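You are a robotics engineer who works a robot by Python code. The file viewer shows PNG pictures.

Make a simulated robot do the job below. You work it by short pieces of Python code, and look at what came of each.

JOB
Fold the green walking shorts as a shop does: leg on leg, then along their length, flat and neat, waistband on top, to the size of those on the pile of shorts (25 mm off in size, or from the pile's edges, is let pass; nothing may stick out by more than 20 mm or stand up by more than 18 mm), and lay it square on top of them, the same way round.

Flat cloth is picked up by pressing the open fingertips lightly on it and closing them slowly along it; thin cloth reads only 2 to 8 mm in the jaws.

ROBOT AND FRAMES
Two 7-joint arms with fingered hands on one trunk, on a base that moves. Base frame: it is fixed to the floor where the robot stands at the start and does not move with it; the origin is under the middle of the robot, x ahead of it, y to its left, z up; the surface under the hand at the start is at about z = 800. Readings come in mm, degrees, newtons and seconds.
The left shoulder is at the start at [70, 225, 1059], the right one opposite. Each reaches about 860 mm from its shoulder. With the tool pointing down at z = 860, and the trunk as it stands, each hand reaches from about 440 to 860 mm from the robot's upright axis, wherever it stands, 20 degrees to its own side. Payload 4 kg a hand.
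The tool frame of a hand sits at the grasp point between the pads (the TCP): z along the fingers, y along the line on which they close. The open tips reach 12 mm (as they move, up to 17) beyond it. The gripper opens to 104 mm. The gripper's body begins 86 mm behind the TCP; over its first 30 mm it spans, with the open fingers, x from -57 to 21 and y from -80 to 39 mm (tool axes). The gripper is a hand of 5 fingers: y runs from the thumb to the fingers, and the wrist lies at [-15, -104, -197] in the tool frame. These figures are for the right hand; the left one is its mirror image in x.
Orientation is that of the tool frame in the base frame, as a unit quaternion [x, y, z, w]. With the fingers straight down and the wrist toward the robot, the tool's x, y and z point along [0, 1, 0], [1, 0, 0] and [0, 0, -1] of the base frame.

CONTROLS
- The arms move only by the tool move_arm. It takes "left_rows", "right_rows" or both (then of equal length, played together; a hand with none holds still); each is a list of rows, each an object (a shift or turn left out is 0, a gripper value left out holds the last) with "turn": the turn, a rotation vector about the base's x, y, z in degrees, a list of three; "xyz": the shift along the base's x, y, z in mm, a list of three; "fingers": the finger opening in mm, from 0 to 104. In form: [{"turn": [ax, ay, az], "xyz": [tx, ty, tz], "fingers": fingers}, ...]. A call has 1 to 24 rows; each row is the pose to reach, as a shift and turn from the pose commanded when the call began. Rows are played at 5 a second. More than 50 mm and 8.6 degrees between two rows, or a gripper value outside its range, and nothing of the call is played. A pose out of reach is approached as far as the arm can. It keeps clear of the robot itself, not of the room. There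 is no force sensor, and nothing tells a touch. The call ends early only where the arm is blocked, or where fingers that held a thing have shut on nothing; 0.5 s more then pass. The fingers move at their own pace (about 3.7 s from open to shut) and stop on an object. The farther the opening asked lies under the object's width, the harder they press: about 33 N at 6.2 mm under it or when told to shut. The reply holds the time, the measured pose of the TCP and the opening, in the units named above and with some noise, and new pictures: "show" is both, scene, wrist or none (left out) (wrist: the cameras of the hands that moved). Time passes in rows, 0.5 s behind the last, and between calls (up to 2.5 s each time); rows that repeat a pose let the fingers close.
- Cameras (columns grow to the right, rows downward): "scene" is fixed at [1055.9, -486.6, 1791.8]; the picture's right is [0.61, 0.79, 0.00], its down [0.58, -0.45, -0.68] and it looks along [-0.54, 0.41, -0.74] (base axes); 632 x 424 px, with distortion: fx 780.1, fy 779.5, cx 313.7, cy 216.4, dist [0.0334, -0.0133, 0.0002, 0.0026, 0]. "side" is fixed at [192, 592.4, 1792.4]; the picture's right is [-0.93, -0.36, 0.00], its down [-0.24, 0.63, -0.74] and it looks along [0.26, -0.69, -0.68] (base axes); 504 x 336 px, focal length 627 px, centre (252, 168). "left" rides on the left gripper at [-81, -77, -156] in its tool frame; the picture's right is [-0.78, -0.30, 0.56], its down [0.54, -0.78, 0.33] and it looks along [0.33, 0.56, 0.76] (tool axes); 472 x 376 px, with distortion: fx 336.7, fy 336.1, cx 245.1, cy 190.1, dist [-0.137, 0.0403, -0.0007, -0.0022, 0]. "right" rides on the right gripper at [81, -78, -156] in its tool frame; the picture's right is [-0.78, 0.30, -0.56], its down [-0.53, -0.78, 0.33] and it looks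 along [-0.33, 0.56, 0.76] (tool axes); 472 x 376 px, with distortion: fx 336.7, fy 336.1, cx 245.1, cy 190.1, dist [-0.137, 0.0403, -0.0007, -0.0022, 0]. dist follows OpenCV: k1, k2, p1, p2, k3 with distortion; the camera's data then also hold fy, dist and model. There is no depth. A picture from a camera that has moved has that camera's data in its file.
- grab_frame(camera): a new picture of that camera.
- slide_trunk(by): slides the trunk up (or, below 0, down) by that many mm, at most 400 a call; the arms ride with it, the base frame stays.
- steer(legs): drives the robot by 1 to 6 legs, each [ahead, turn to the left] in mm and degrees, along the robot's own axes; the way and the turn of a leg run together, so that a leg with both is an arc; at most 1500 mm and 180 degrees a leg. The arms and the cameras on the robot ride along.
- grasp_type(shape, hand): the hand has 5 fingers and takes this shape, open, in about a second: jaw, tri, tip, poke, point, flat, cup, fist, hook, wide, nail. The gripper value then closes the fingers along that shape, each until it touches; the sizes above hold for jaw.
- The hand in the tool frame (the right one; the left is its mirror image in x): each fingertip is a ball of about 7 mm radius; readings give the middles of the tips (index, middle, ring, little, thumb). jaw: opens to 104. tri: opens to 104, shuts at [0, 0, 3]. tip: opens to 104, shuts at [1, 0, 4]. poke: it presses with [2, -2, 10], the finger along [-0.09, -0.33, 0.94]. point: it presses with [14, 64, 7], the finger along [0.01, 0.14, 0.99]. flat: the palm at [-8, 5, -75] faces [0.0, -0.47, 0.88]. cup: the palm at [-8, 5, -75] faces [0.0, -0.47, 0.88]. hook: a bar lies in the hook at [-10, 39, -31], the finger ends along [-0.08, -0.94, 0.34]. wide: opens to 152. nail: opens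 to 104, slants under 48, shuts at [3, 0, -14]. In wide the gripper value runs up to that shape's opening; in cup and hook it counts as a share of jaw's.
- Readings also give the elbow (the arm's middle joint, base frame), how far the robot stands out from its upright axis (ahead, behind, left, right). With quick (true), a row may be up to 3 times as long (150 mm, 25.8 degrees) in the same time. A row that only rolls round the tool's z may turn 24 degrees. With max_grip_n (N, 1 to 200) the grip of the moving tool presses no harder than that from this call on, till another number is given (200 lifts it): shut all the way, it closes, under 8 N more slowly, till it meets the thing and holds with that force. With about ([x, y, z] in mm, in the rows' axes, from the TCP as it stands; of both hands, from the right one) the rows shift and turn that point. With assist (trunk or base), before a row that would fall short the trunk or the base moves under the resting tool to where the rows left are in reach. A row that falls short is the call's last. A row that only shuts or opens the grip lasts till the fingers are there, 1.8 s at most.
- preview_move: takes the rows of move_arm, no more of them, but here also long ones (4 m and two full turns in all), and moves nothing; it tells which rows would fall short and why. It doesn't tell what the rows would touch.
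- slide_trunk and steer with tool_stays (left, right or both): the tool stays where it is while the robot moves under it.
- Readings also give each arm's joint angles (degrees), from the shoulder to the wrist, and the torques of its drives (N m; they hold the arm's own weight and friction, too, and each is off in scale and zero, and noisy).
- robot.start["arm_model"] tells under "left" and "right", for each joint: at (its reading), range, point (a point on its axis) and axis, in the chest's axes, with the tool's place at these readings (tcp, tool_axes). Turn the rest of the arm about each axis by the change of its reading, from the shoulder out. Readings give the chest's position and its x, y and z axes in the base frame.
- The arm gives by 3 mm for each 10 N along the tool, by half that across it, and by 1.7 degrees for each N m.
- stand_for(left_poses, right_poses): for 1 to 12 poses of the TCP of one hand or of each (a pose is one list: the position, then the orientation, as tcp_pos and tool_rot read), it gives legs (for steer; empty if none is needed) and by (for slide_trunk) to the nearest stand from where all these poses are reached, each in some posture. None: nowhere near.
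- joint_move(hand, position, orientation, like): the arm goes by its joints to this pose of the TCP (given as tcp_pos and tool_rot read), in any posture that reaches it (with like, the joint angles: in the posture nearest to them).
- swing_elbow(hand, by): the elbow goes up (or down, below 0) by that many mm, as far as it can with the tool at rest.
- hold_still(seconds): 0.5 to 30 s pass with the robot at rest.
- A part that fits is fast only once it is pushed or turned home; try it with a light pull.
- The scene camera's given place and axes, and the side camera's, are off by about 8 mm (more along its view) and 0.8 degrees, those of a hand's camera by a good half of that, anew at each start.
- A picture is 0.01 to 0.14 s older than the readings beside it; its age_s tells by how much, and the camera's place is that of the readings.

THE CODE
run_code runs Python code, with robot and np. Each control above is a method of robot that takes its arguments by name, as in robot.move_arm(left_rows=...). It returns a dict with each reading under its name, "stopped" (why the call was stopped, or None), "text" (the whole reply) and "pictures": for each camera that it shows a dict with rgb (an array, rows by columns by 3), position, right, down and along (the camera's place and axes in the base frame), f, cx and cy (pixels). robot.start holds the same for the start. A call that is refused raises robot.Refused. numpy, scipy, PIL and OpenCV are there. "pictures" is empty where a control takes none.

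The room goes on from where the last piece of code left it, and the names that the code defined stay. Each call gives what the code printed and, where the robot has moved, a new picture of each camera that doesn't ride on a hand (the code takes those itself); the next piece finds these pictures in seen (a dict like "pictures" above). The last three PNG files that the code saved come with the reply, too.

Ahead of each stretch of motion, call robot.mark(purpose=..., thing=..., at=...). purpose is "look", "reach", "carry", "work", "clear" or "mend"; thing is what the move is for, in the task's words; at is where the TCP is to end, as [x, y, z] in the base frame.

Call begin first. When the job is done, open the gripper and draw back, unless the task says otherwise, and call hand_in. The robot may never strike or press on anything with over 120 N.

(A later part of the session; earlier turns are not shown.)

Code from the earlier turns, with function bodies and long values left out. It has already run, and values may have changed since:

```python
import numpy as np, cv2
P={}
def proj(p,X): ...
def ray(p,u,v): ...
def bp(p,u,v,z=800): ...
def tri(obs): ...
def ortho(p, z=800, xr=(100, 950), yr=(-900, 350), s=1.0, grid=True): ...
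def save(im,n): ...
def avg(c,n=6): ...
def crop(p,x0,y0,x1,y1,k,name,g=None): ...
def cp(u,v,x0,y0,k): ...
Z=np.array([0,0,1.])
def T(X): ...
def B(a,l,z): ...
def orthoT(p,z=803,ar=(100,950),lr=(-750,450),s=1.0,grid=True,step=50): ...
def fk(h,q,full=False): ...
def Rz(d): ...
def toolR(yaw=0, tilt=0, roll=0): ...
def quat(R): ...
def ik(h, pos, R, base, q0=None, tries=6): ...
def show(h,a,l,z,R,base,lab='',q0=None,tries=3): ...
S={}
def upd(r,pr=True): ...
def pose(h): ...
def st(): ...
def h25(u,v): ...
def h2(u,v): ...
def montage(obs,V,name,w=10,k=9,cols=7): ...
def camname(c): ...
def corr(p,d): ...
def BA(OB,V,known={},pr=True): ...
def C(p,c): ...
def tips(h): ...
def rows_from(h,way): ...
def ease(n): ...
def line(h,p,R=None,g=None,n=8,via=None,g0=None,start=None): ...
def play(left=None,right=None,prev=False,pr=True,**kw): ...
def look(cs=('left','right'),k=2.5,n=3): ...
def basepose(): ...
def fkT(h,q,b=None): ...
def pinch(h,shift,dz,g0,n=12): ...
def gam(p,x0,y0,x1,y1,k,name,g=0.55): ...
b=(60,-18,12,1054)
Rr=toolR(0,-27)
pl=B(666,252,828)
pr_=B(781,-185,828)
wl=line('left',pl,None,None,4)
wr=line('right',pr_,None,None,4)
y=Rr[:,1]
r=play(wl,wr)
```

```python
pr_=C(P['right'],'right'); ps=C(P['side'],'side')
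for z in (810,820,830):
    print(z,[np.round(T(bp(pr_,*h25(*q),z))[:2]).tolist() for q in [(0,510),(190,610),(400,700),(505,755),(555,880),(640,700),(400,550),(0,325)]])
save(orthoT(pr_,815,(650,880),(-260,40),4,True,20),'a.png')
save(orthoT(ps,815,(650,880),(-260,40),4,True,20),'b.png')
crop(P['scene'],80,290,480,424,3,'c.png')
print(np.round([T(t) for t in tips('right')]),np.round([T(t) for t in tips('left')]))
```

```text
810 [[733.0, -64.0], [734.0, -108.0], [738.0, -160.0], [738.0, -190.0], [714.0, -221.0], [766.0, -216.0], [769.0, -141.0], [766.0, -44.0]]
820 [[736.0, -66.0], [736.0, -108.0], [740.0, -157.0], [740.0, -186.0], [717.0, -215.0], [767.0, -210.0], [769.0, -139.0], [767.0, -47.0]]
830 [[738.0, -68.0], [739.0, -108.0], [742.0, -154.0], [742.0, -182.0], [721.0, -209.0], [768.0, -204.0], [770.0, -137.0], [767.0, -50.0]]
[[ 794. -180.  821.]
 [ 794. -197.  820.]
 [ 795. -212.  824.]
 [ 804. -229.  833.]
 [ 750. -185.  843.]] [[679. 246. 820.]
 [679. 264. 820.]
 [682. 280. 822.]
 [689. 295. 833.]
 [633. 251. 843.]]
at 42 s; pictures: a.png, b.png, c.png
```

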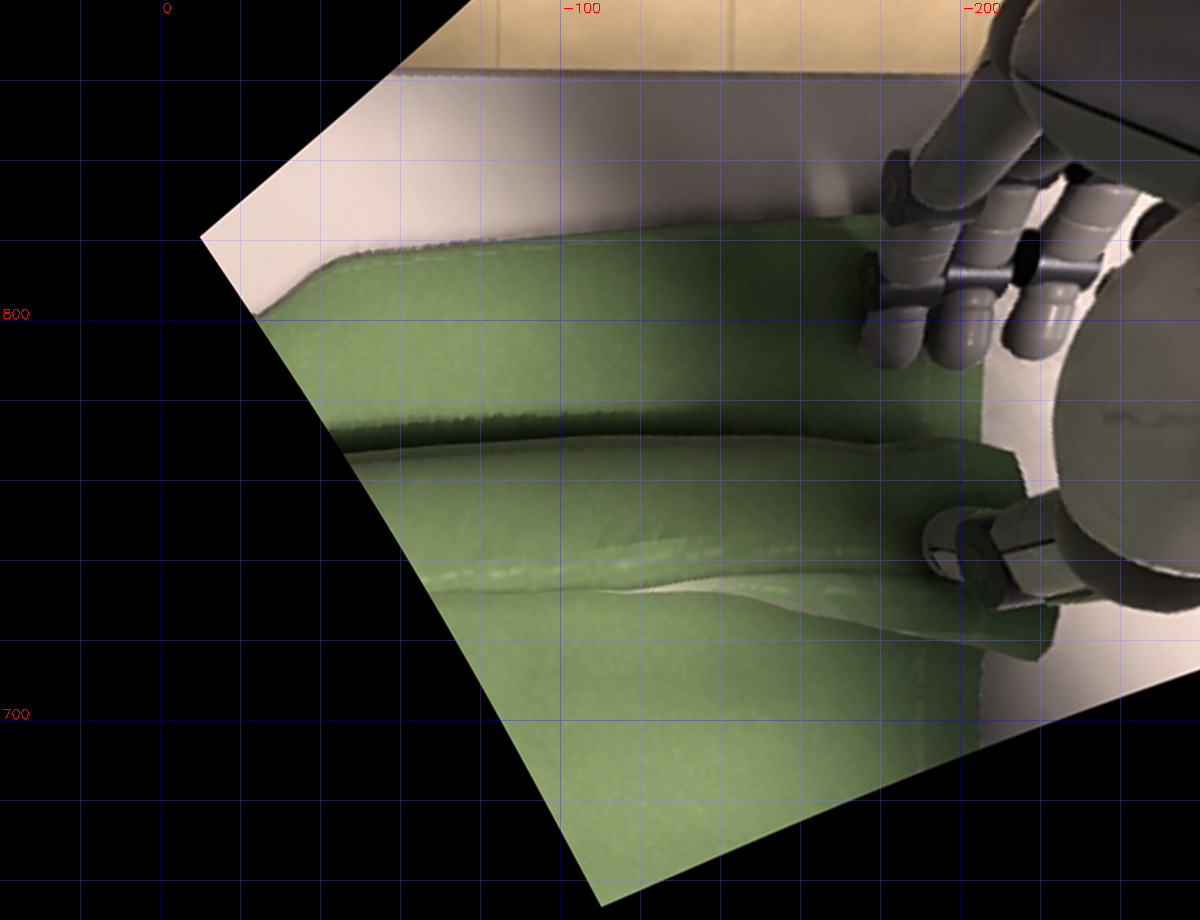

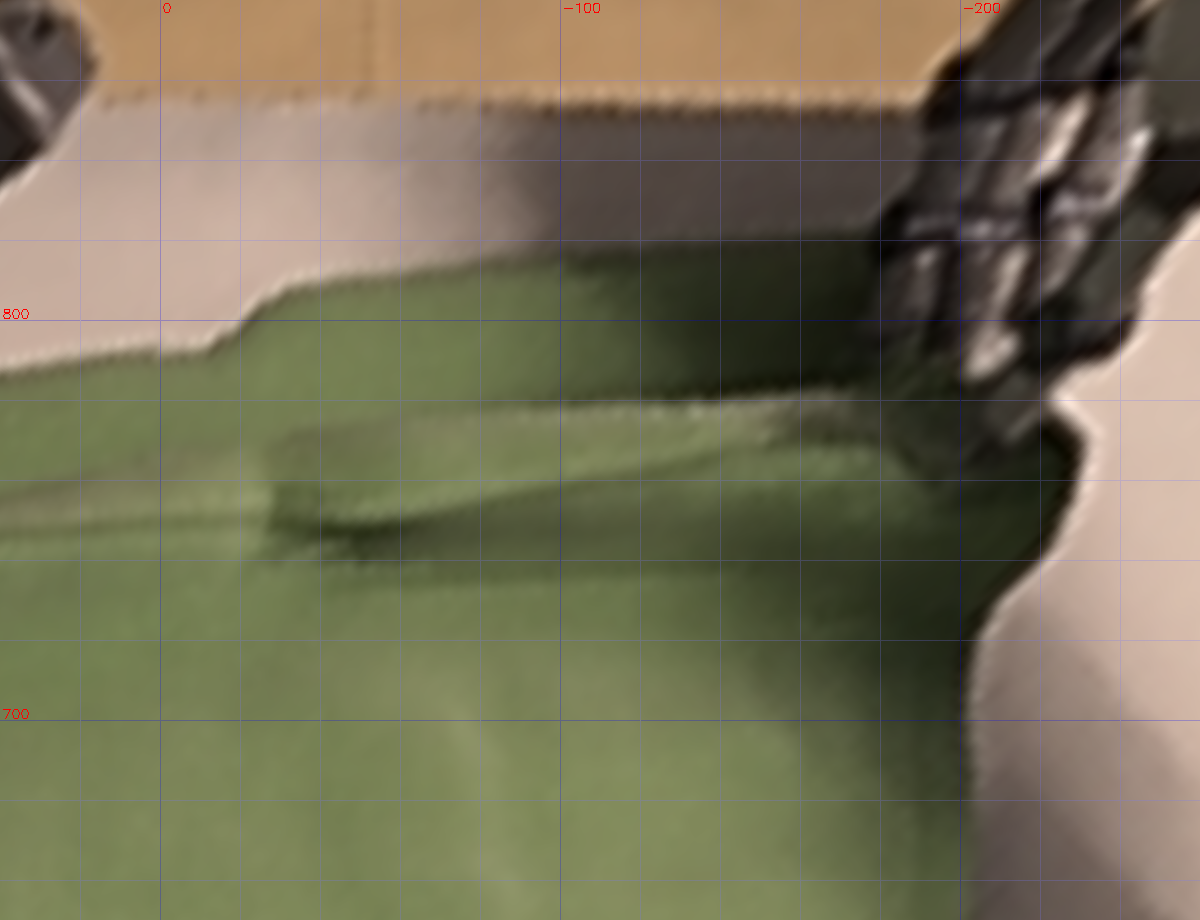

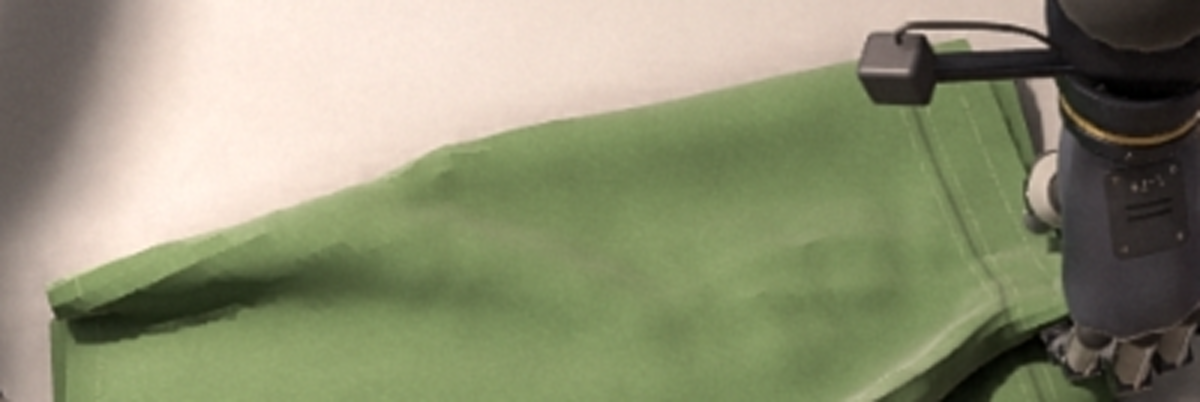

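```python
robot.mark(purpose='mend',thing='green walking shorts, turned-back side seam',at=[float(v) for v in B(748,-175,836)])
Rv=toolR(0,0)
wr=line('right',B(752,-177,872),toolR(0,-6),62,6,via=B(778,-183,868),g0=36)
wr+=line('right',B(748,-175,837),Rv,62,4,start=wr[-1][:2])
wl=line('left',B(695,252,838),None,36,4)
wl+=line('left',B(690,250,915),toolR(0,-10),50,6,via=B(715,252,850),start=wl[-1][:2],g0=36)
r=play(wl,wr,prev=True)
if 'every row' in r['text']:
    r=play(wl,wr); look(); save(orthoT(C(P['side'],'side'),808,(400,900),(-350,400),1.6),'c.png')
```

```text
every row is in reach
left fingertips at the last pose, as now bent (base frame): [[753.0, -54.0, 907.0], [759.0, -39.0, 907.0], [768.0, -24.0, 911.0], [777.0, -12.0, 922.0], [709.0, -29.0, 917.0]]
right fingertips at the last pose, as now bent (base frame): [[646.0, -457.0, 833.0], [639.0, -473.0, 833.0], [633.0, -488.0, 837.0], [629.0, -504.0, 849.0], [597.0, -443.0, 834.0]]
t 44.9 stopped None chest [  63.7  -18.7 1052.3] hd 11.7
  left [690.3 249.9 915.2] y [ 0.99  0.   -0.17] z [-0.17  0.   -0.99] gap 48.8 q [ 87.  26. -71.  72.  68. -83.  31.] tq [20.14, -0.49, 7.44, 0.97, -0.35, 0.71, 0.0] elb [ 357.  405. 1044.]
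  right [ 748.1 -175.8  836.8] y [1. 0. 0.] z [ 0. -0. -1.] gap 62.2 q [ 89.  53. -92.  94.  58. -67.  60.] tq [15.35, 0.65, 7.12, 0.19, -0.75, 0.44, 0.02] elb [ 440. -426. 1048.]
at 45 s; pictures: scene, side, a.png, b.png, c.png
```

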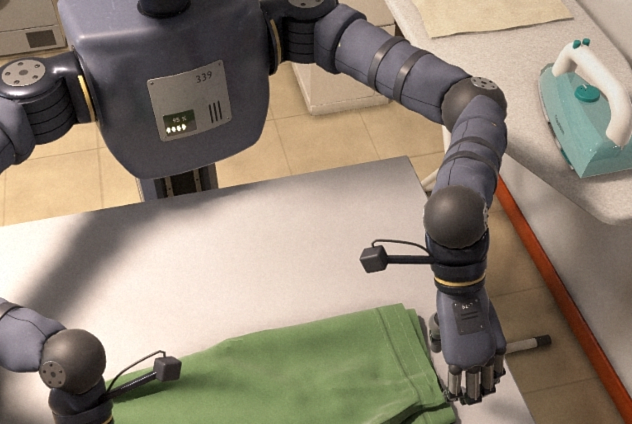

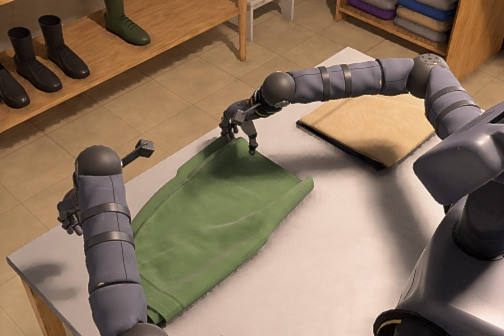

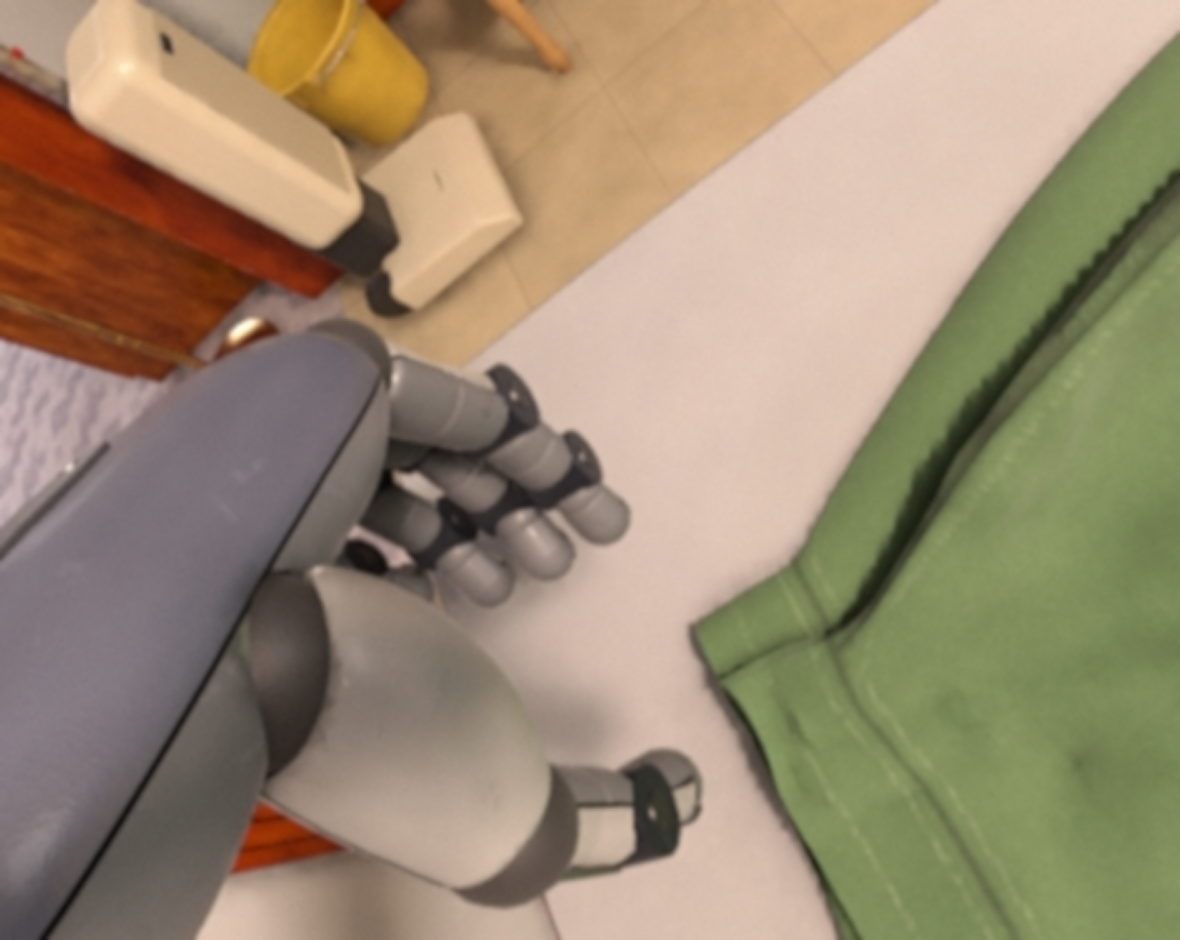

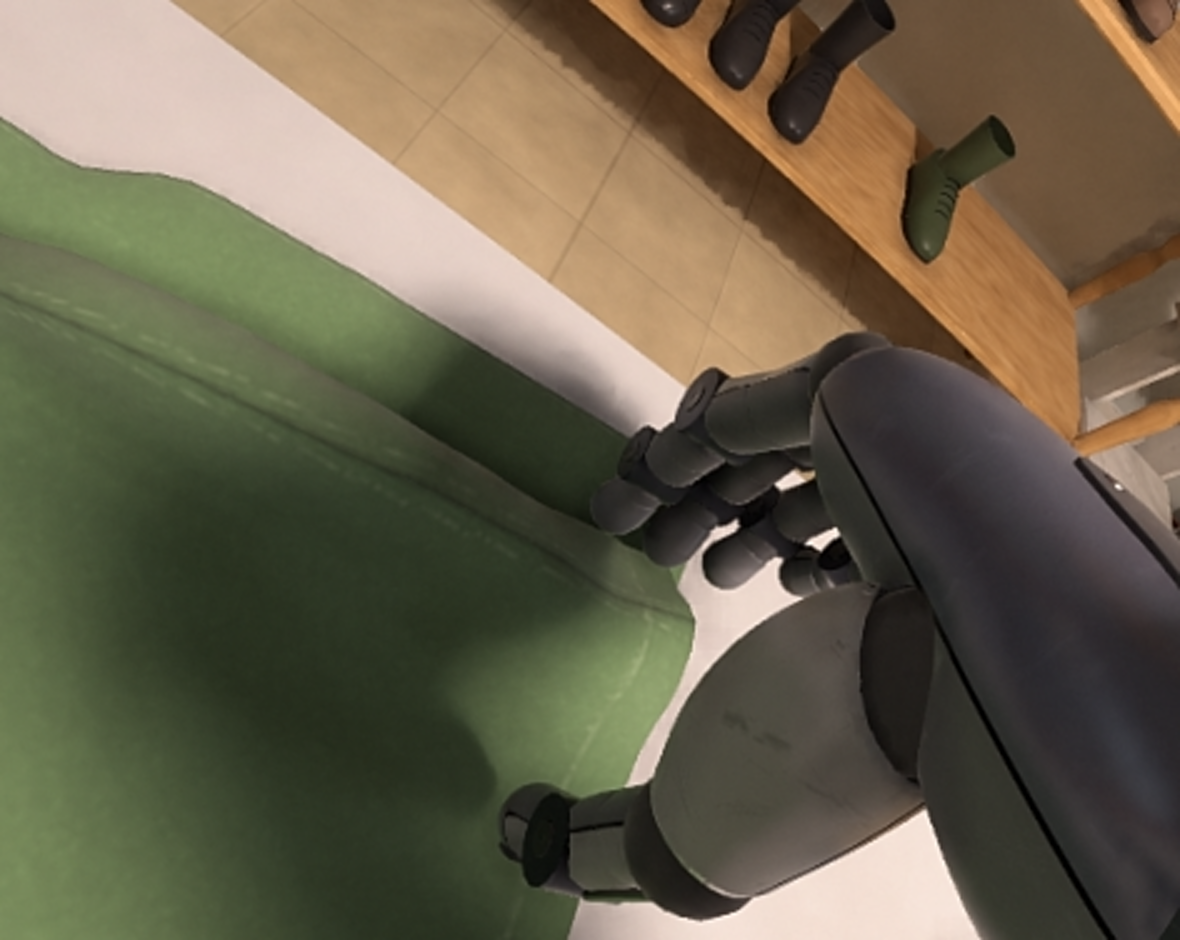

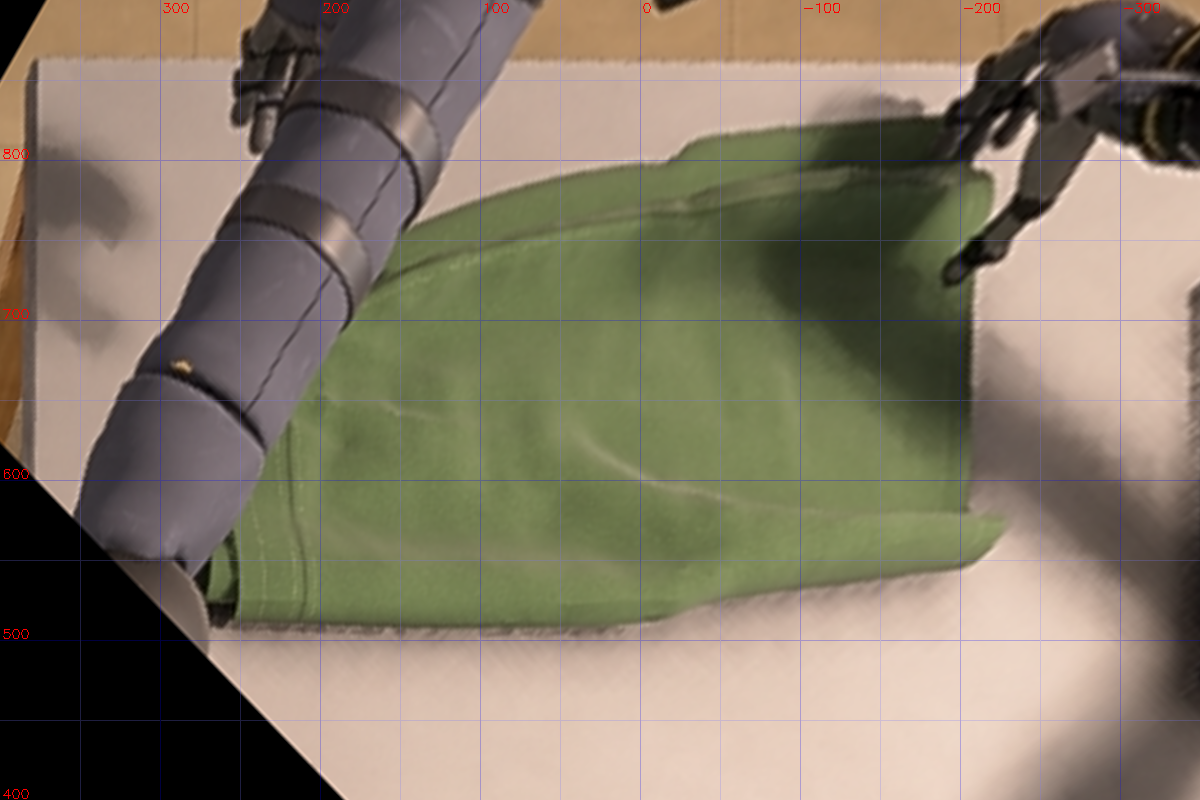

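```python
pl_=C(P['left'],'left'); pr_=C(P['right'],'right'); ps=C(P['side'],'side'); pc=C(P['scene'],'scene')
def multi(ps_,zs,ar,lr,s,name,step=20,g=0.8):
    rows=[np.hstack([orthoT(p,z,ar,lr,s,True,step) for p in ps_]) for z in zs]
    save((255*(np.vstack(rows)/255.)**g).astype(np.uint8),name)
multi([pl_,pc,ps],[810,825],(620,780),(110,300),2.3,'a.png')
multi([pr_,ps],[815,830],(720,850),(-240,20),2.5,'b.png')
```

```text
at 45 s; pictures: a.png, b.png
```

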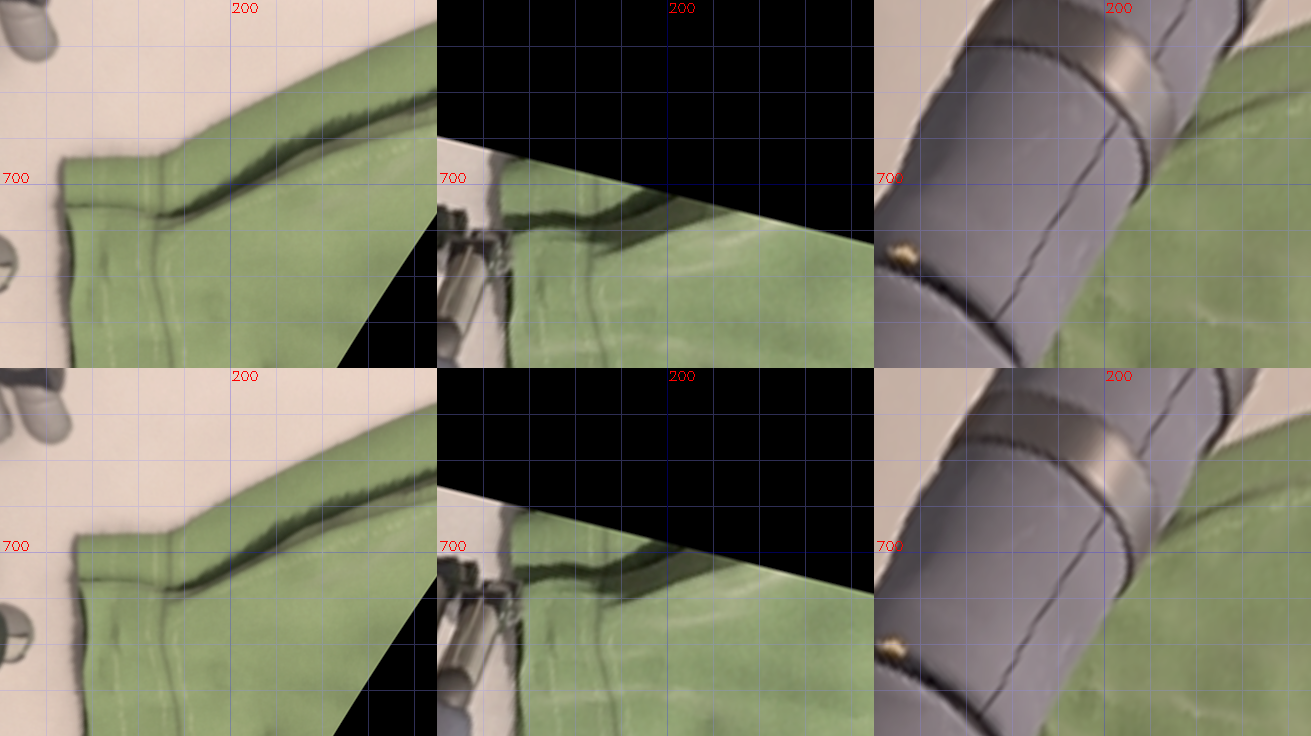

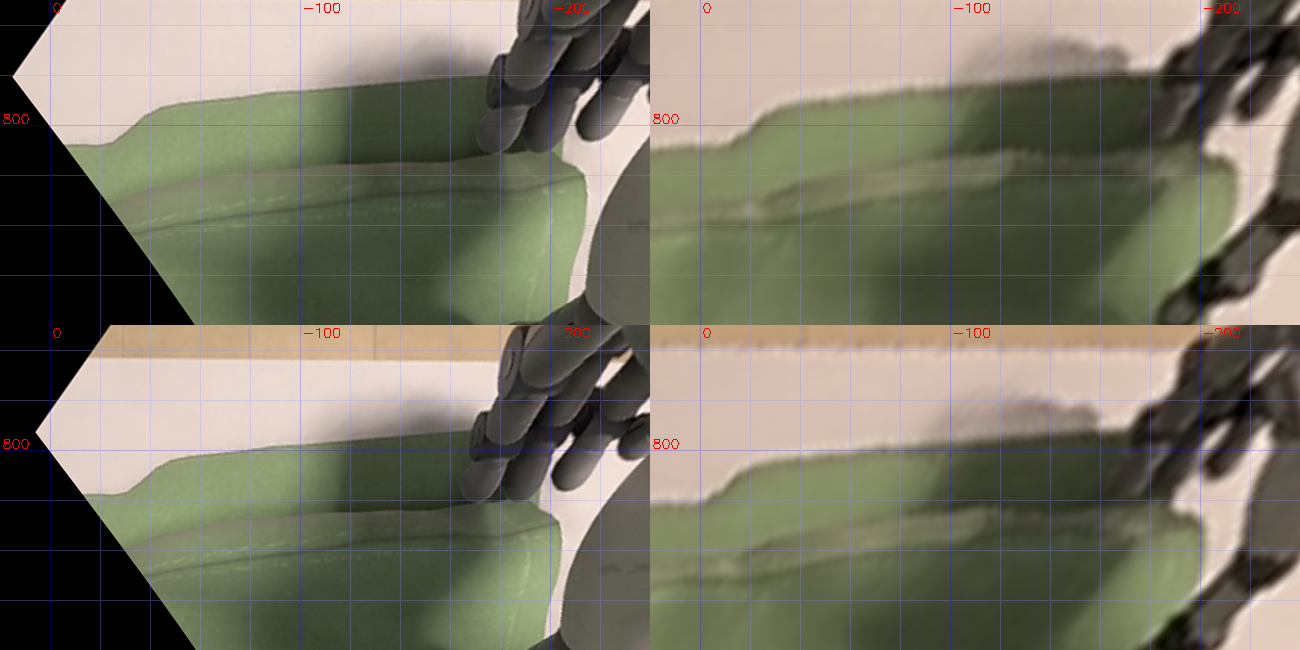

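```python
robot.mark(purpose='mend',thing='green walking shorts, side seam of the top leg',at=[float(v) for v in B(760,-175,827)])
Rl=toolR(25,-3)
wl=line('left',B(692,186,824),Rl,50,8,via=B(692,190,890))
wr=line('right',B(757,-175,827),toolR(0,-2),62,8)
r=play(wl,wr); look()
```

```text
t 46.9 stopped None chest [  63.7  -18.9 1051.4] hd 11.7
  left [692.6 185.6 824.1] y [ 0.91  0.42 -0.05] z [-0.05 -0.02 -1.  ] gap 48.8 q [ 80.  20. -80.  79.  48. -84.  72.] tq [19.52, -1.22, 7.6, 0.66, -0.69, 0.27, 0.06] elb [ 374.  371. 1002.]
  right [ 756.9 -175.9  826.8] y [ 1.    0.   -0.04] z [-0.04 -0.   -1.  ] gap 62.2 q [ 89.  51. -92.  89.  60. -66.  58.] tq [16.12, 0.49, 6.9, 0.44, -0.63, 0.45, 0.06] elb [ 447. -416. 1046.]
at 47 s; pictures: scene, side, a.png, b.png
```

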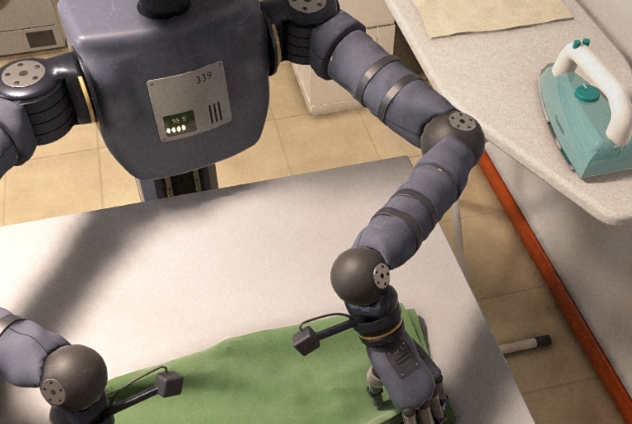

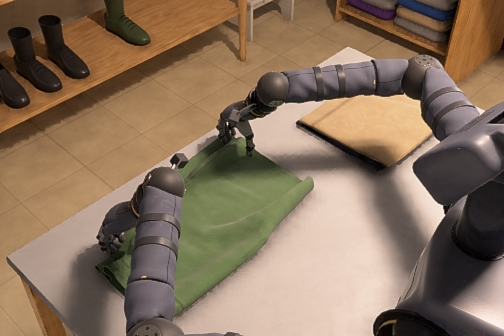

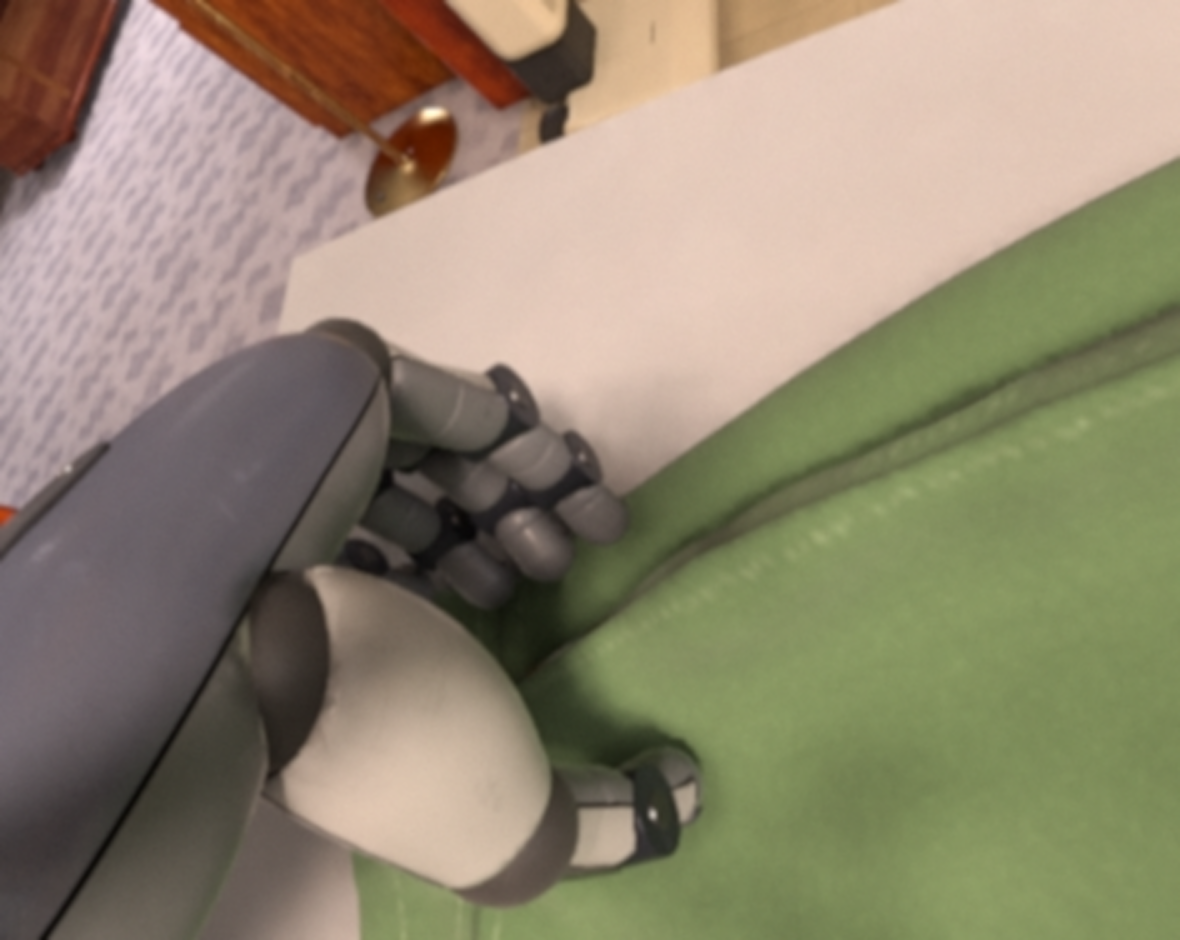

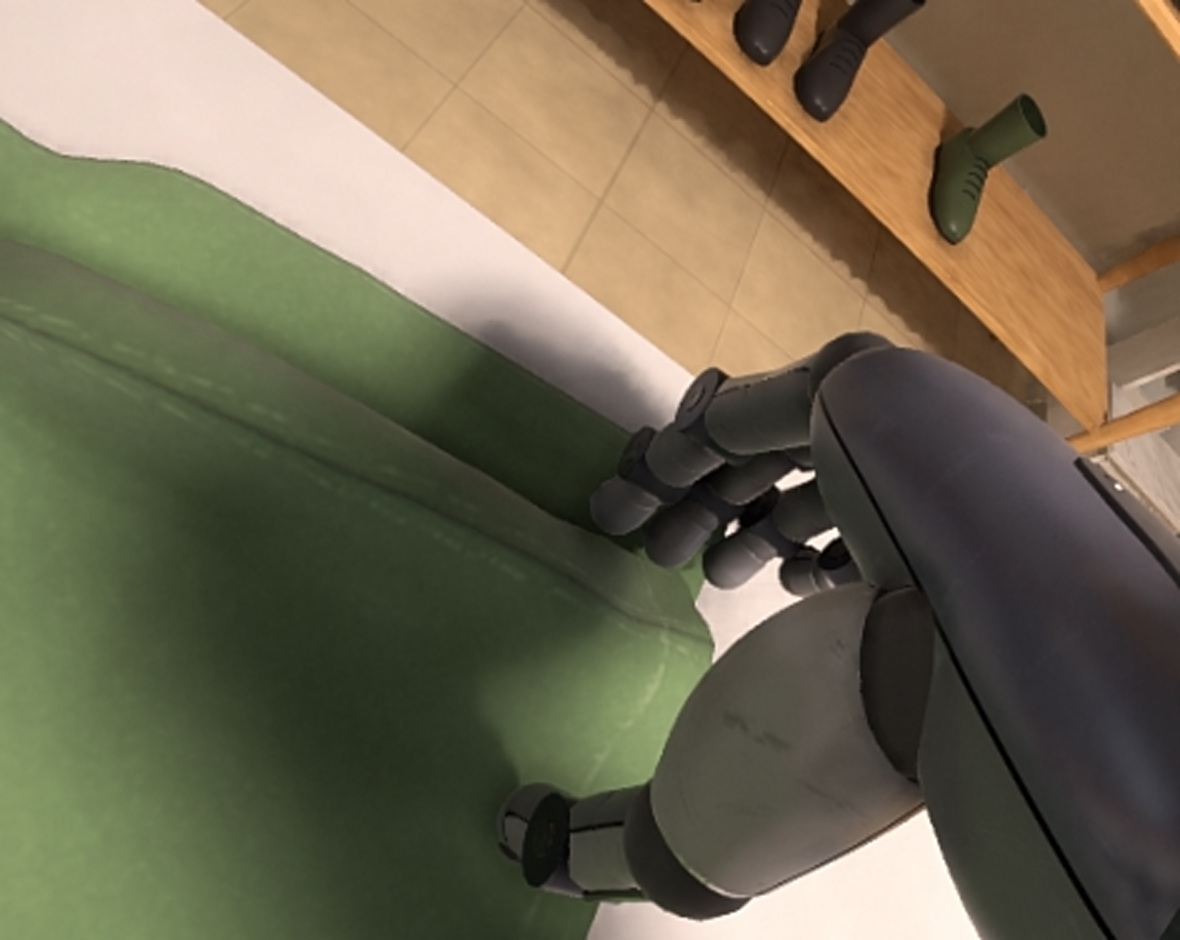

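```python
Rl2=toolR(25,-12); Rr2=toolR(0,-10)
wl=line('left',B(688,184,822),Rl2,0,10,g0=50); wr=line('right',B(761,-175,825),Rr2,0,10,g0=62)
wl+=[wl[-1]]*4; wr+=[wr[-1]]*4
r=play(wl,wr); print(S['left_fingertips'],S['right_fingertips']); look()
```

```text
t 50.2 stopped None chest [  63.7  -18.8 1051.4] hd 11.7
  left [688.4 183.5 821.7] y [ 0.89  0.41 -0.21] z [-0.19 -0.09 -0.98] gap 0.7 q [ 80.  17. -77.  72.  55. -86.  65.] tq [20.66, -0.01, 7.04, 0.94, -0.56, 0.23, 0.0] elb [ 380.  358. 1003.]
  right [ 761.1 -175.5  824.5] y [ 0.98  0.   -0.18] z [-0.18  0.   -0.98] gap 0.0 q [ 89.  46. -91.  80.  70. -70.  49.] tq [16.97, 0.82, 6.57, 0.39, -0.48, 0.41, -0.02] elb [ 461. -397. 1047.]
[[-6.5, 7.8, 3.7], [10.7, 5.8, 1.5], [28.6, 2.2, 0.5], [43.7, 3.9, -11.6], [-0.1, -4.1, 1.3]] [[7.4, 3.2, 4.3], [-11.0, -1.3, 4.0], [-27.7, -1.3, -0.5], [-42.9, 2.0, -12.4], [-0.8, -0.4, 2.9]]
at 56 s; pictures: scene, side, a.png, b.png
```

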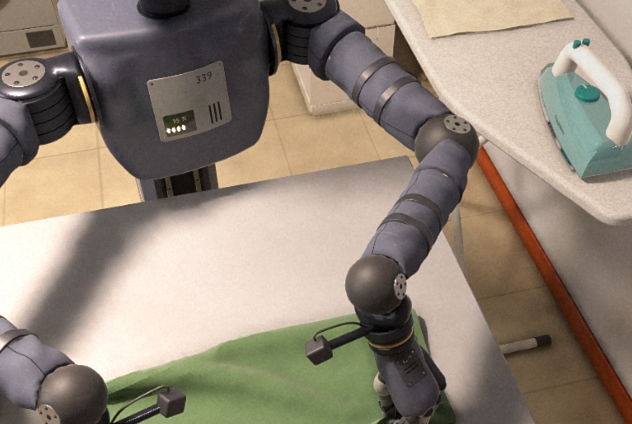

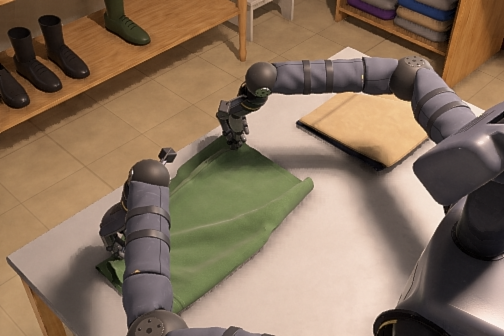

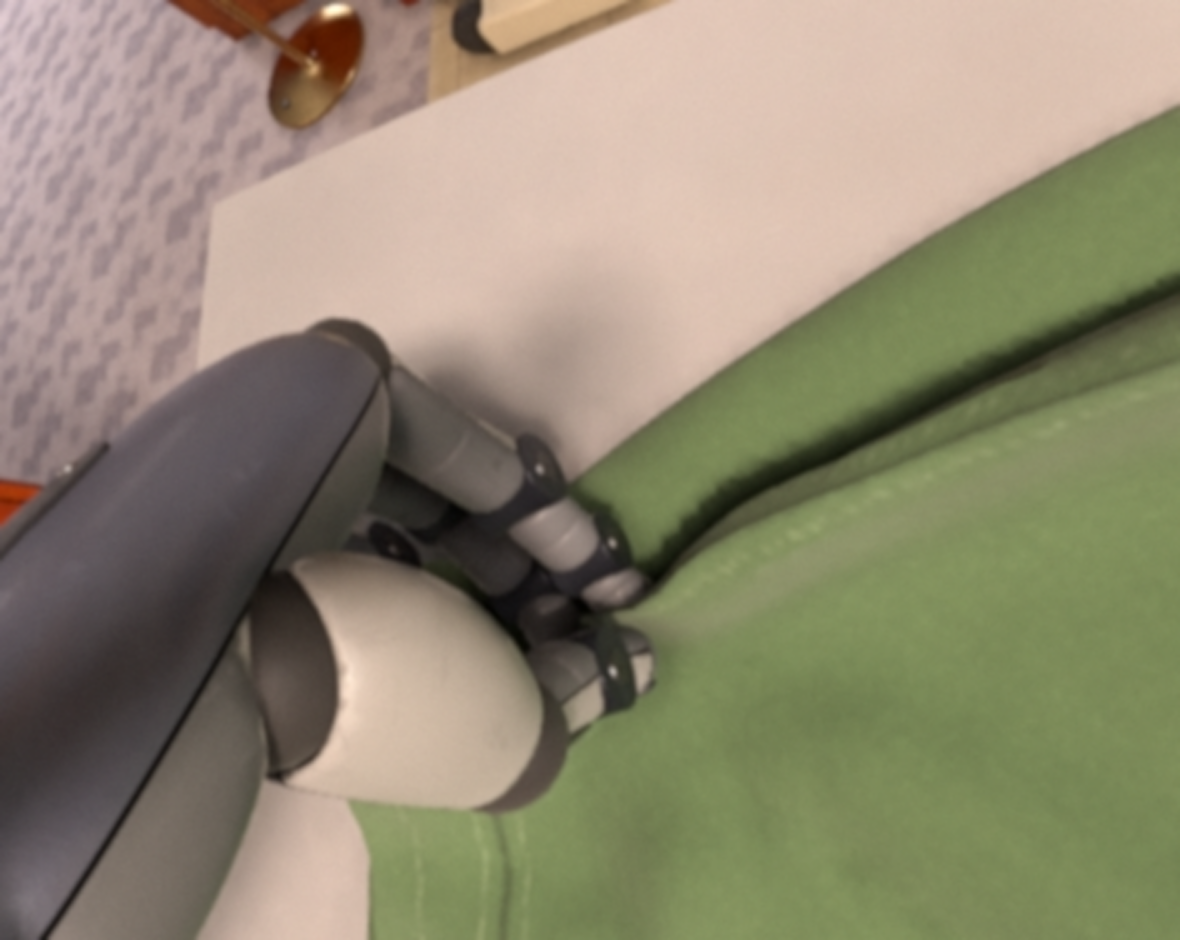

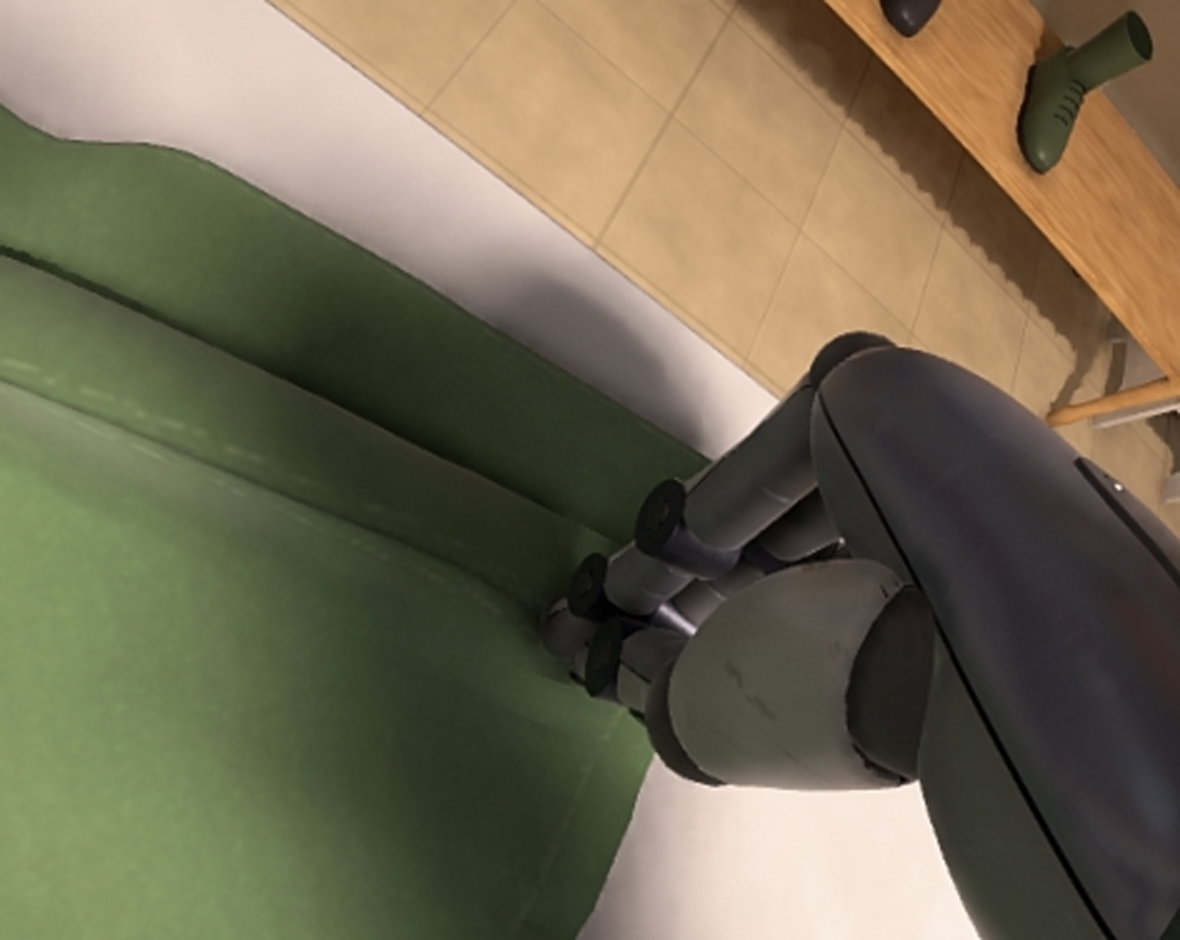

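```python
robot.mark(purpose='mend',thing='green walking shorts, stroke the top leg out flush',at=[float(v) for v in B(795,-175,817)])
wr=line('right',B(761,-175,817),None,None,3); wl=line('left',B(688,184,820),None,None,3)
wr+=line('right',B(793,-175,817),None,None,6,start=wr[-1][:2]); wl+=line('left',B(706,188,820),None,None,6,start=wl[-1][:2])
r=play(wl,wr); print(S['left_fingertips'],S['right_fingertips']); look(); save(orthoT(C(P['side'],'side'),808,(400,900),(-350,400),1.6),'c.png')
```

```text
t 59.4 stopped None chest [  63.5  -18.8 1051.4] hd 11.7
  left [706.4 187.7 820.4] y [ 0.89  0.41 -0.21] z [-0.19 -0.09 -0.98] gap 0.7 q [ 81.  15. -76.  66.  55. -84.  62.] tq [20.72, -0.46, 6.63, 1.17, -0.77, 0.34, 0.05] elb [ 386.  346. 1005.]
  right [ 793.2 -175.2  816.6] y [ 0.98  0.   -0.18] z [-0.18  0.   -0.98] gap 0.0 q [ 88.  42. -90.  70.  71. -68.  43.] tq [17.87, 0.65, 5.68, 0.22, -0.56, 0.52, 0.05] elb [ 473. -373. 1041.]
[[-6.5, 7.8, 3.7], [10.7, 5.8, 1.5], [27.7, 2.5, 1.3], [43.7, 3.9, -11.6], [-0.1, -4.1, 1.3]] [[6.9, 1.9, 4.5], [-11.0, -1.3, 4.0], [-27.7, -1.3, -0.5], [-42.9, 2.0, -12.4], [-1.2, -0.8, 0.2]]
at 66 s; pictures: scene, side, a.png, b.png, c.png
```

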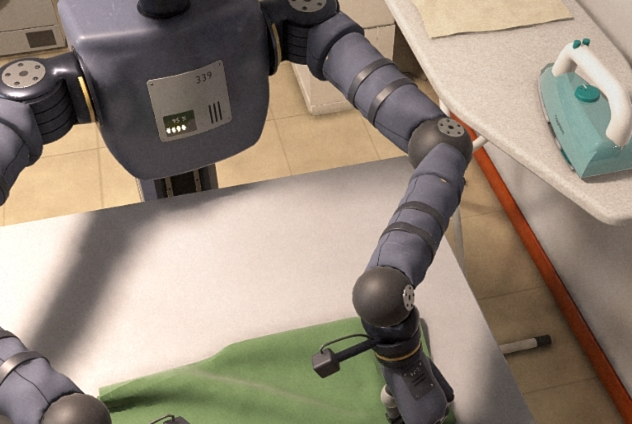

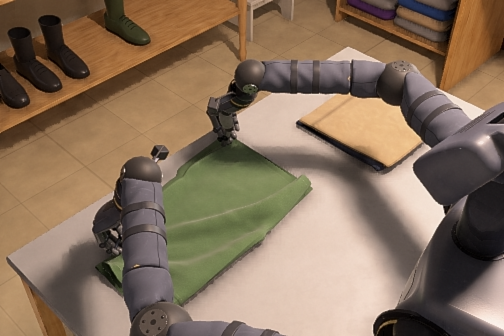

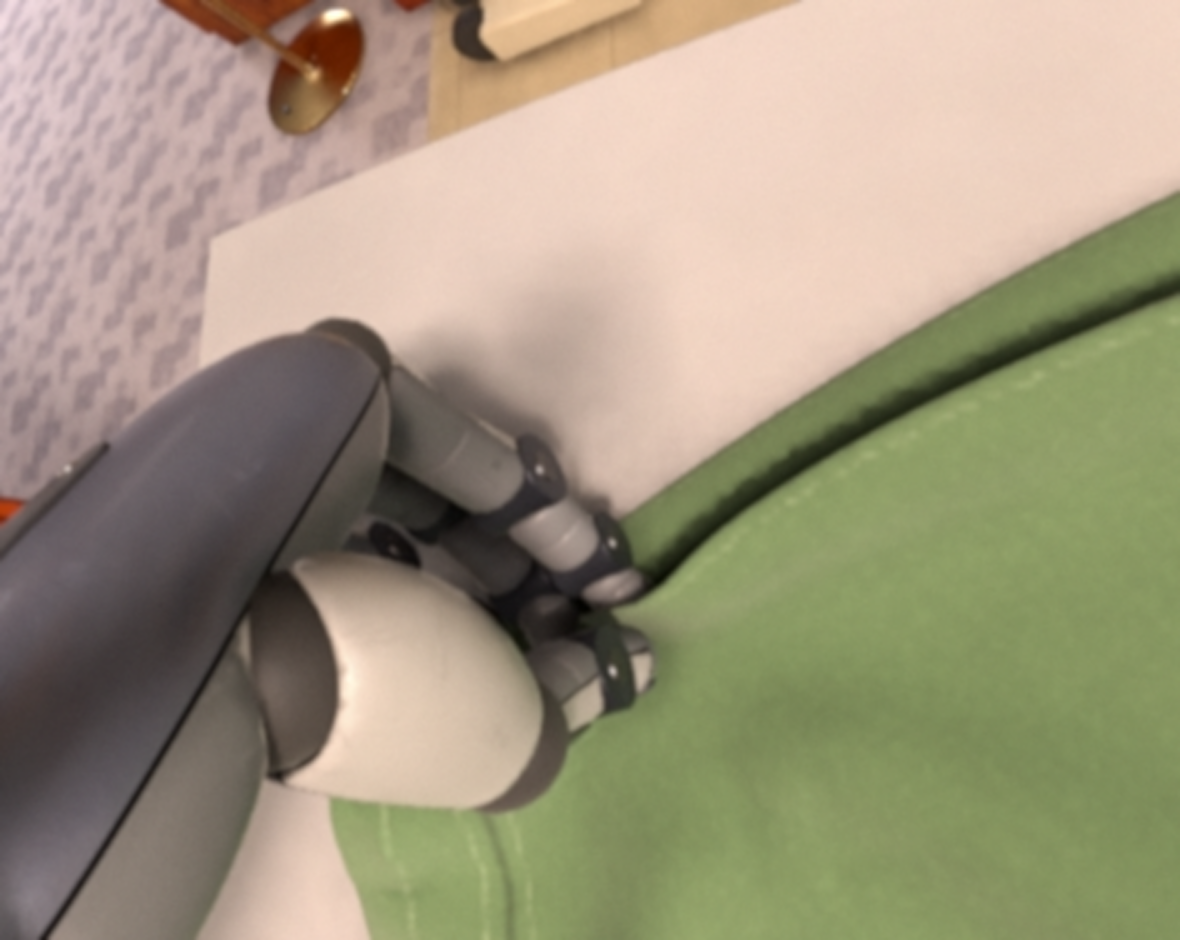

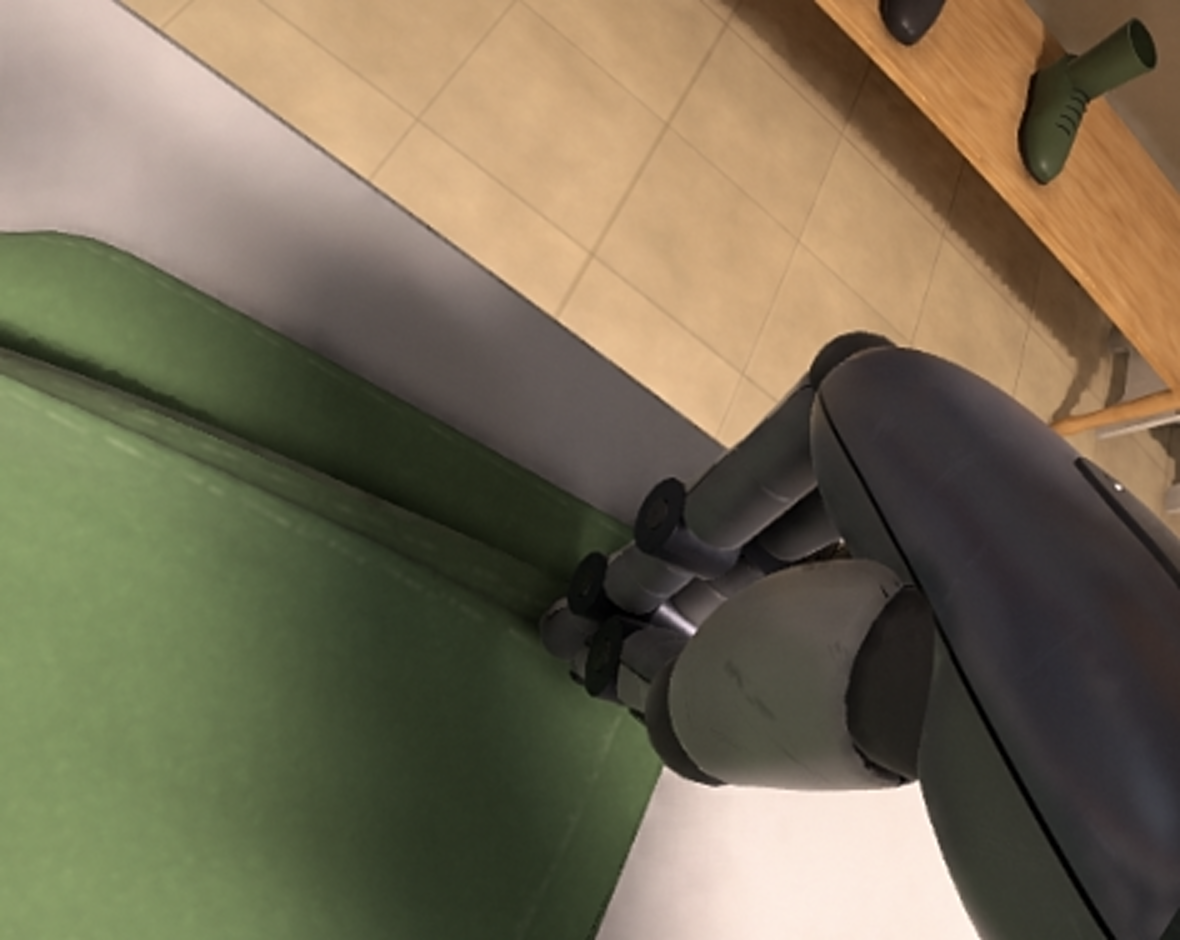

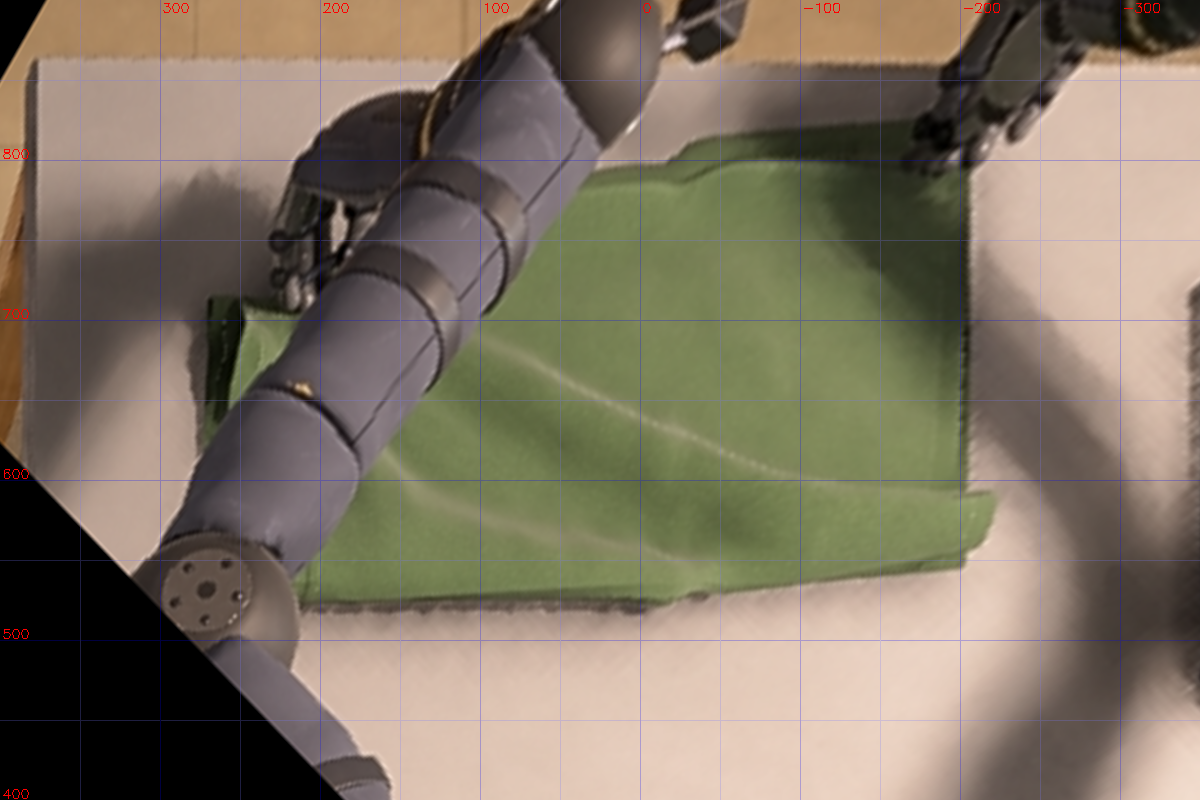

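```python
st()
wr=line('right',B(821,-175,816.5),None,None,6); wl=line('left',B(712,190,820),None,None,6)
r=play(wl,wr); look(); save(orthoT(C(P['side'],'side'),808,(400,900),(-350,400),1.6),'c.png')
```

```text
t 59.4 stopped None chest [  63.5  -18.8 1051.4] hd 11.7
  left [706.4 187.7 820.4] y [ 0.89  0.41 -0.21] z [-0.19 -0.09 -0.98] gap 0.7 q [ 81.  15. -76.  66.  55. -84.  62.] tq [20.72, -0.46, 6.63, 1.17, -0.77, 0.34, 0.05] elb [ 386.  346. 1005.]
  right [ 793.2 -175.2  816.6] y [ 0.98  0.   -0.18] z [-0.18  0.   -0.98] gap 0.0 q [ 88.  42. -90.  70.  71. -68.  43.] tq [17.87, 0.65, 5.68, 0.22, -0.56, 0.52, 0.05] elb [ 473. -373. 1041.]
t 69.3 stopped None chest [  63.6  -18.8 1052.7] hd 11.7
  left [712.1 189.5 819.6] y [ 0.89  0.41 -0.2 ] z [-0.18 -0.09 -0.98] gap 0.7 q [ 81.  14. -76.  64.  55. -84.  61.] tq [20.97, -0.11, 6.69, 0.83, -0.71, 0.36, 0.02] elb [ 388.  342. 1006.]
  right [ 820.7 -175.3  816.8] y [ 0.98  0.   -0.18] z [-0.18  0.   -0.98] gap 0.0 q [ 88.  37. -90.  59.  73. -66.  38.] tq [18.77, 0.79, 5.36, -0.19, -0.52, 0.57, 0.01] elb [ 484. -347. 1042.]
at 76 s; pictures: scene, side, a.png, b.png, c.png
```

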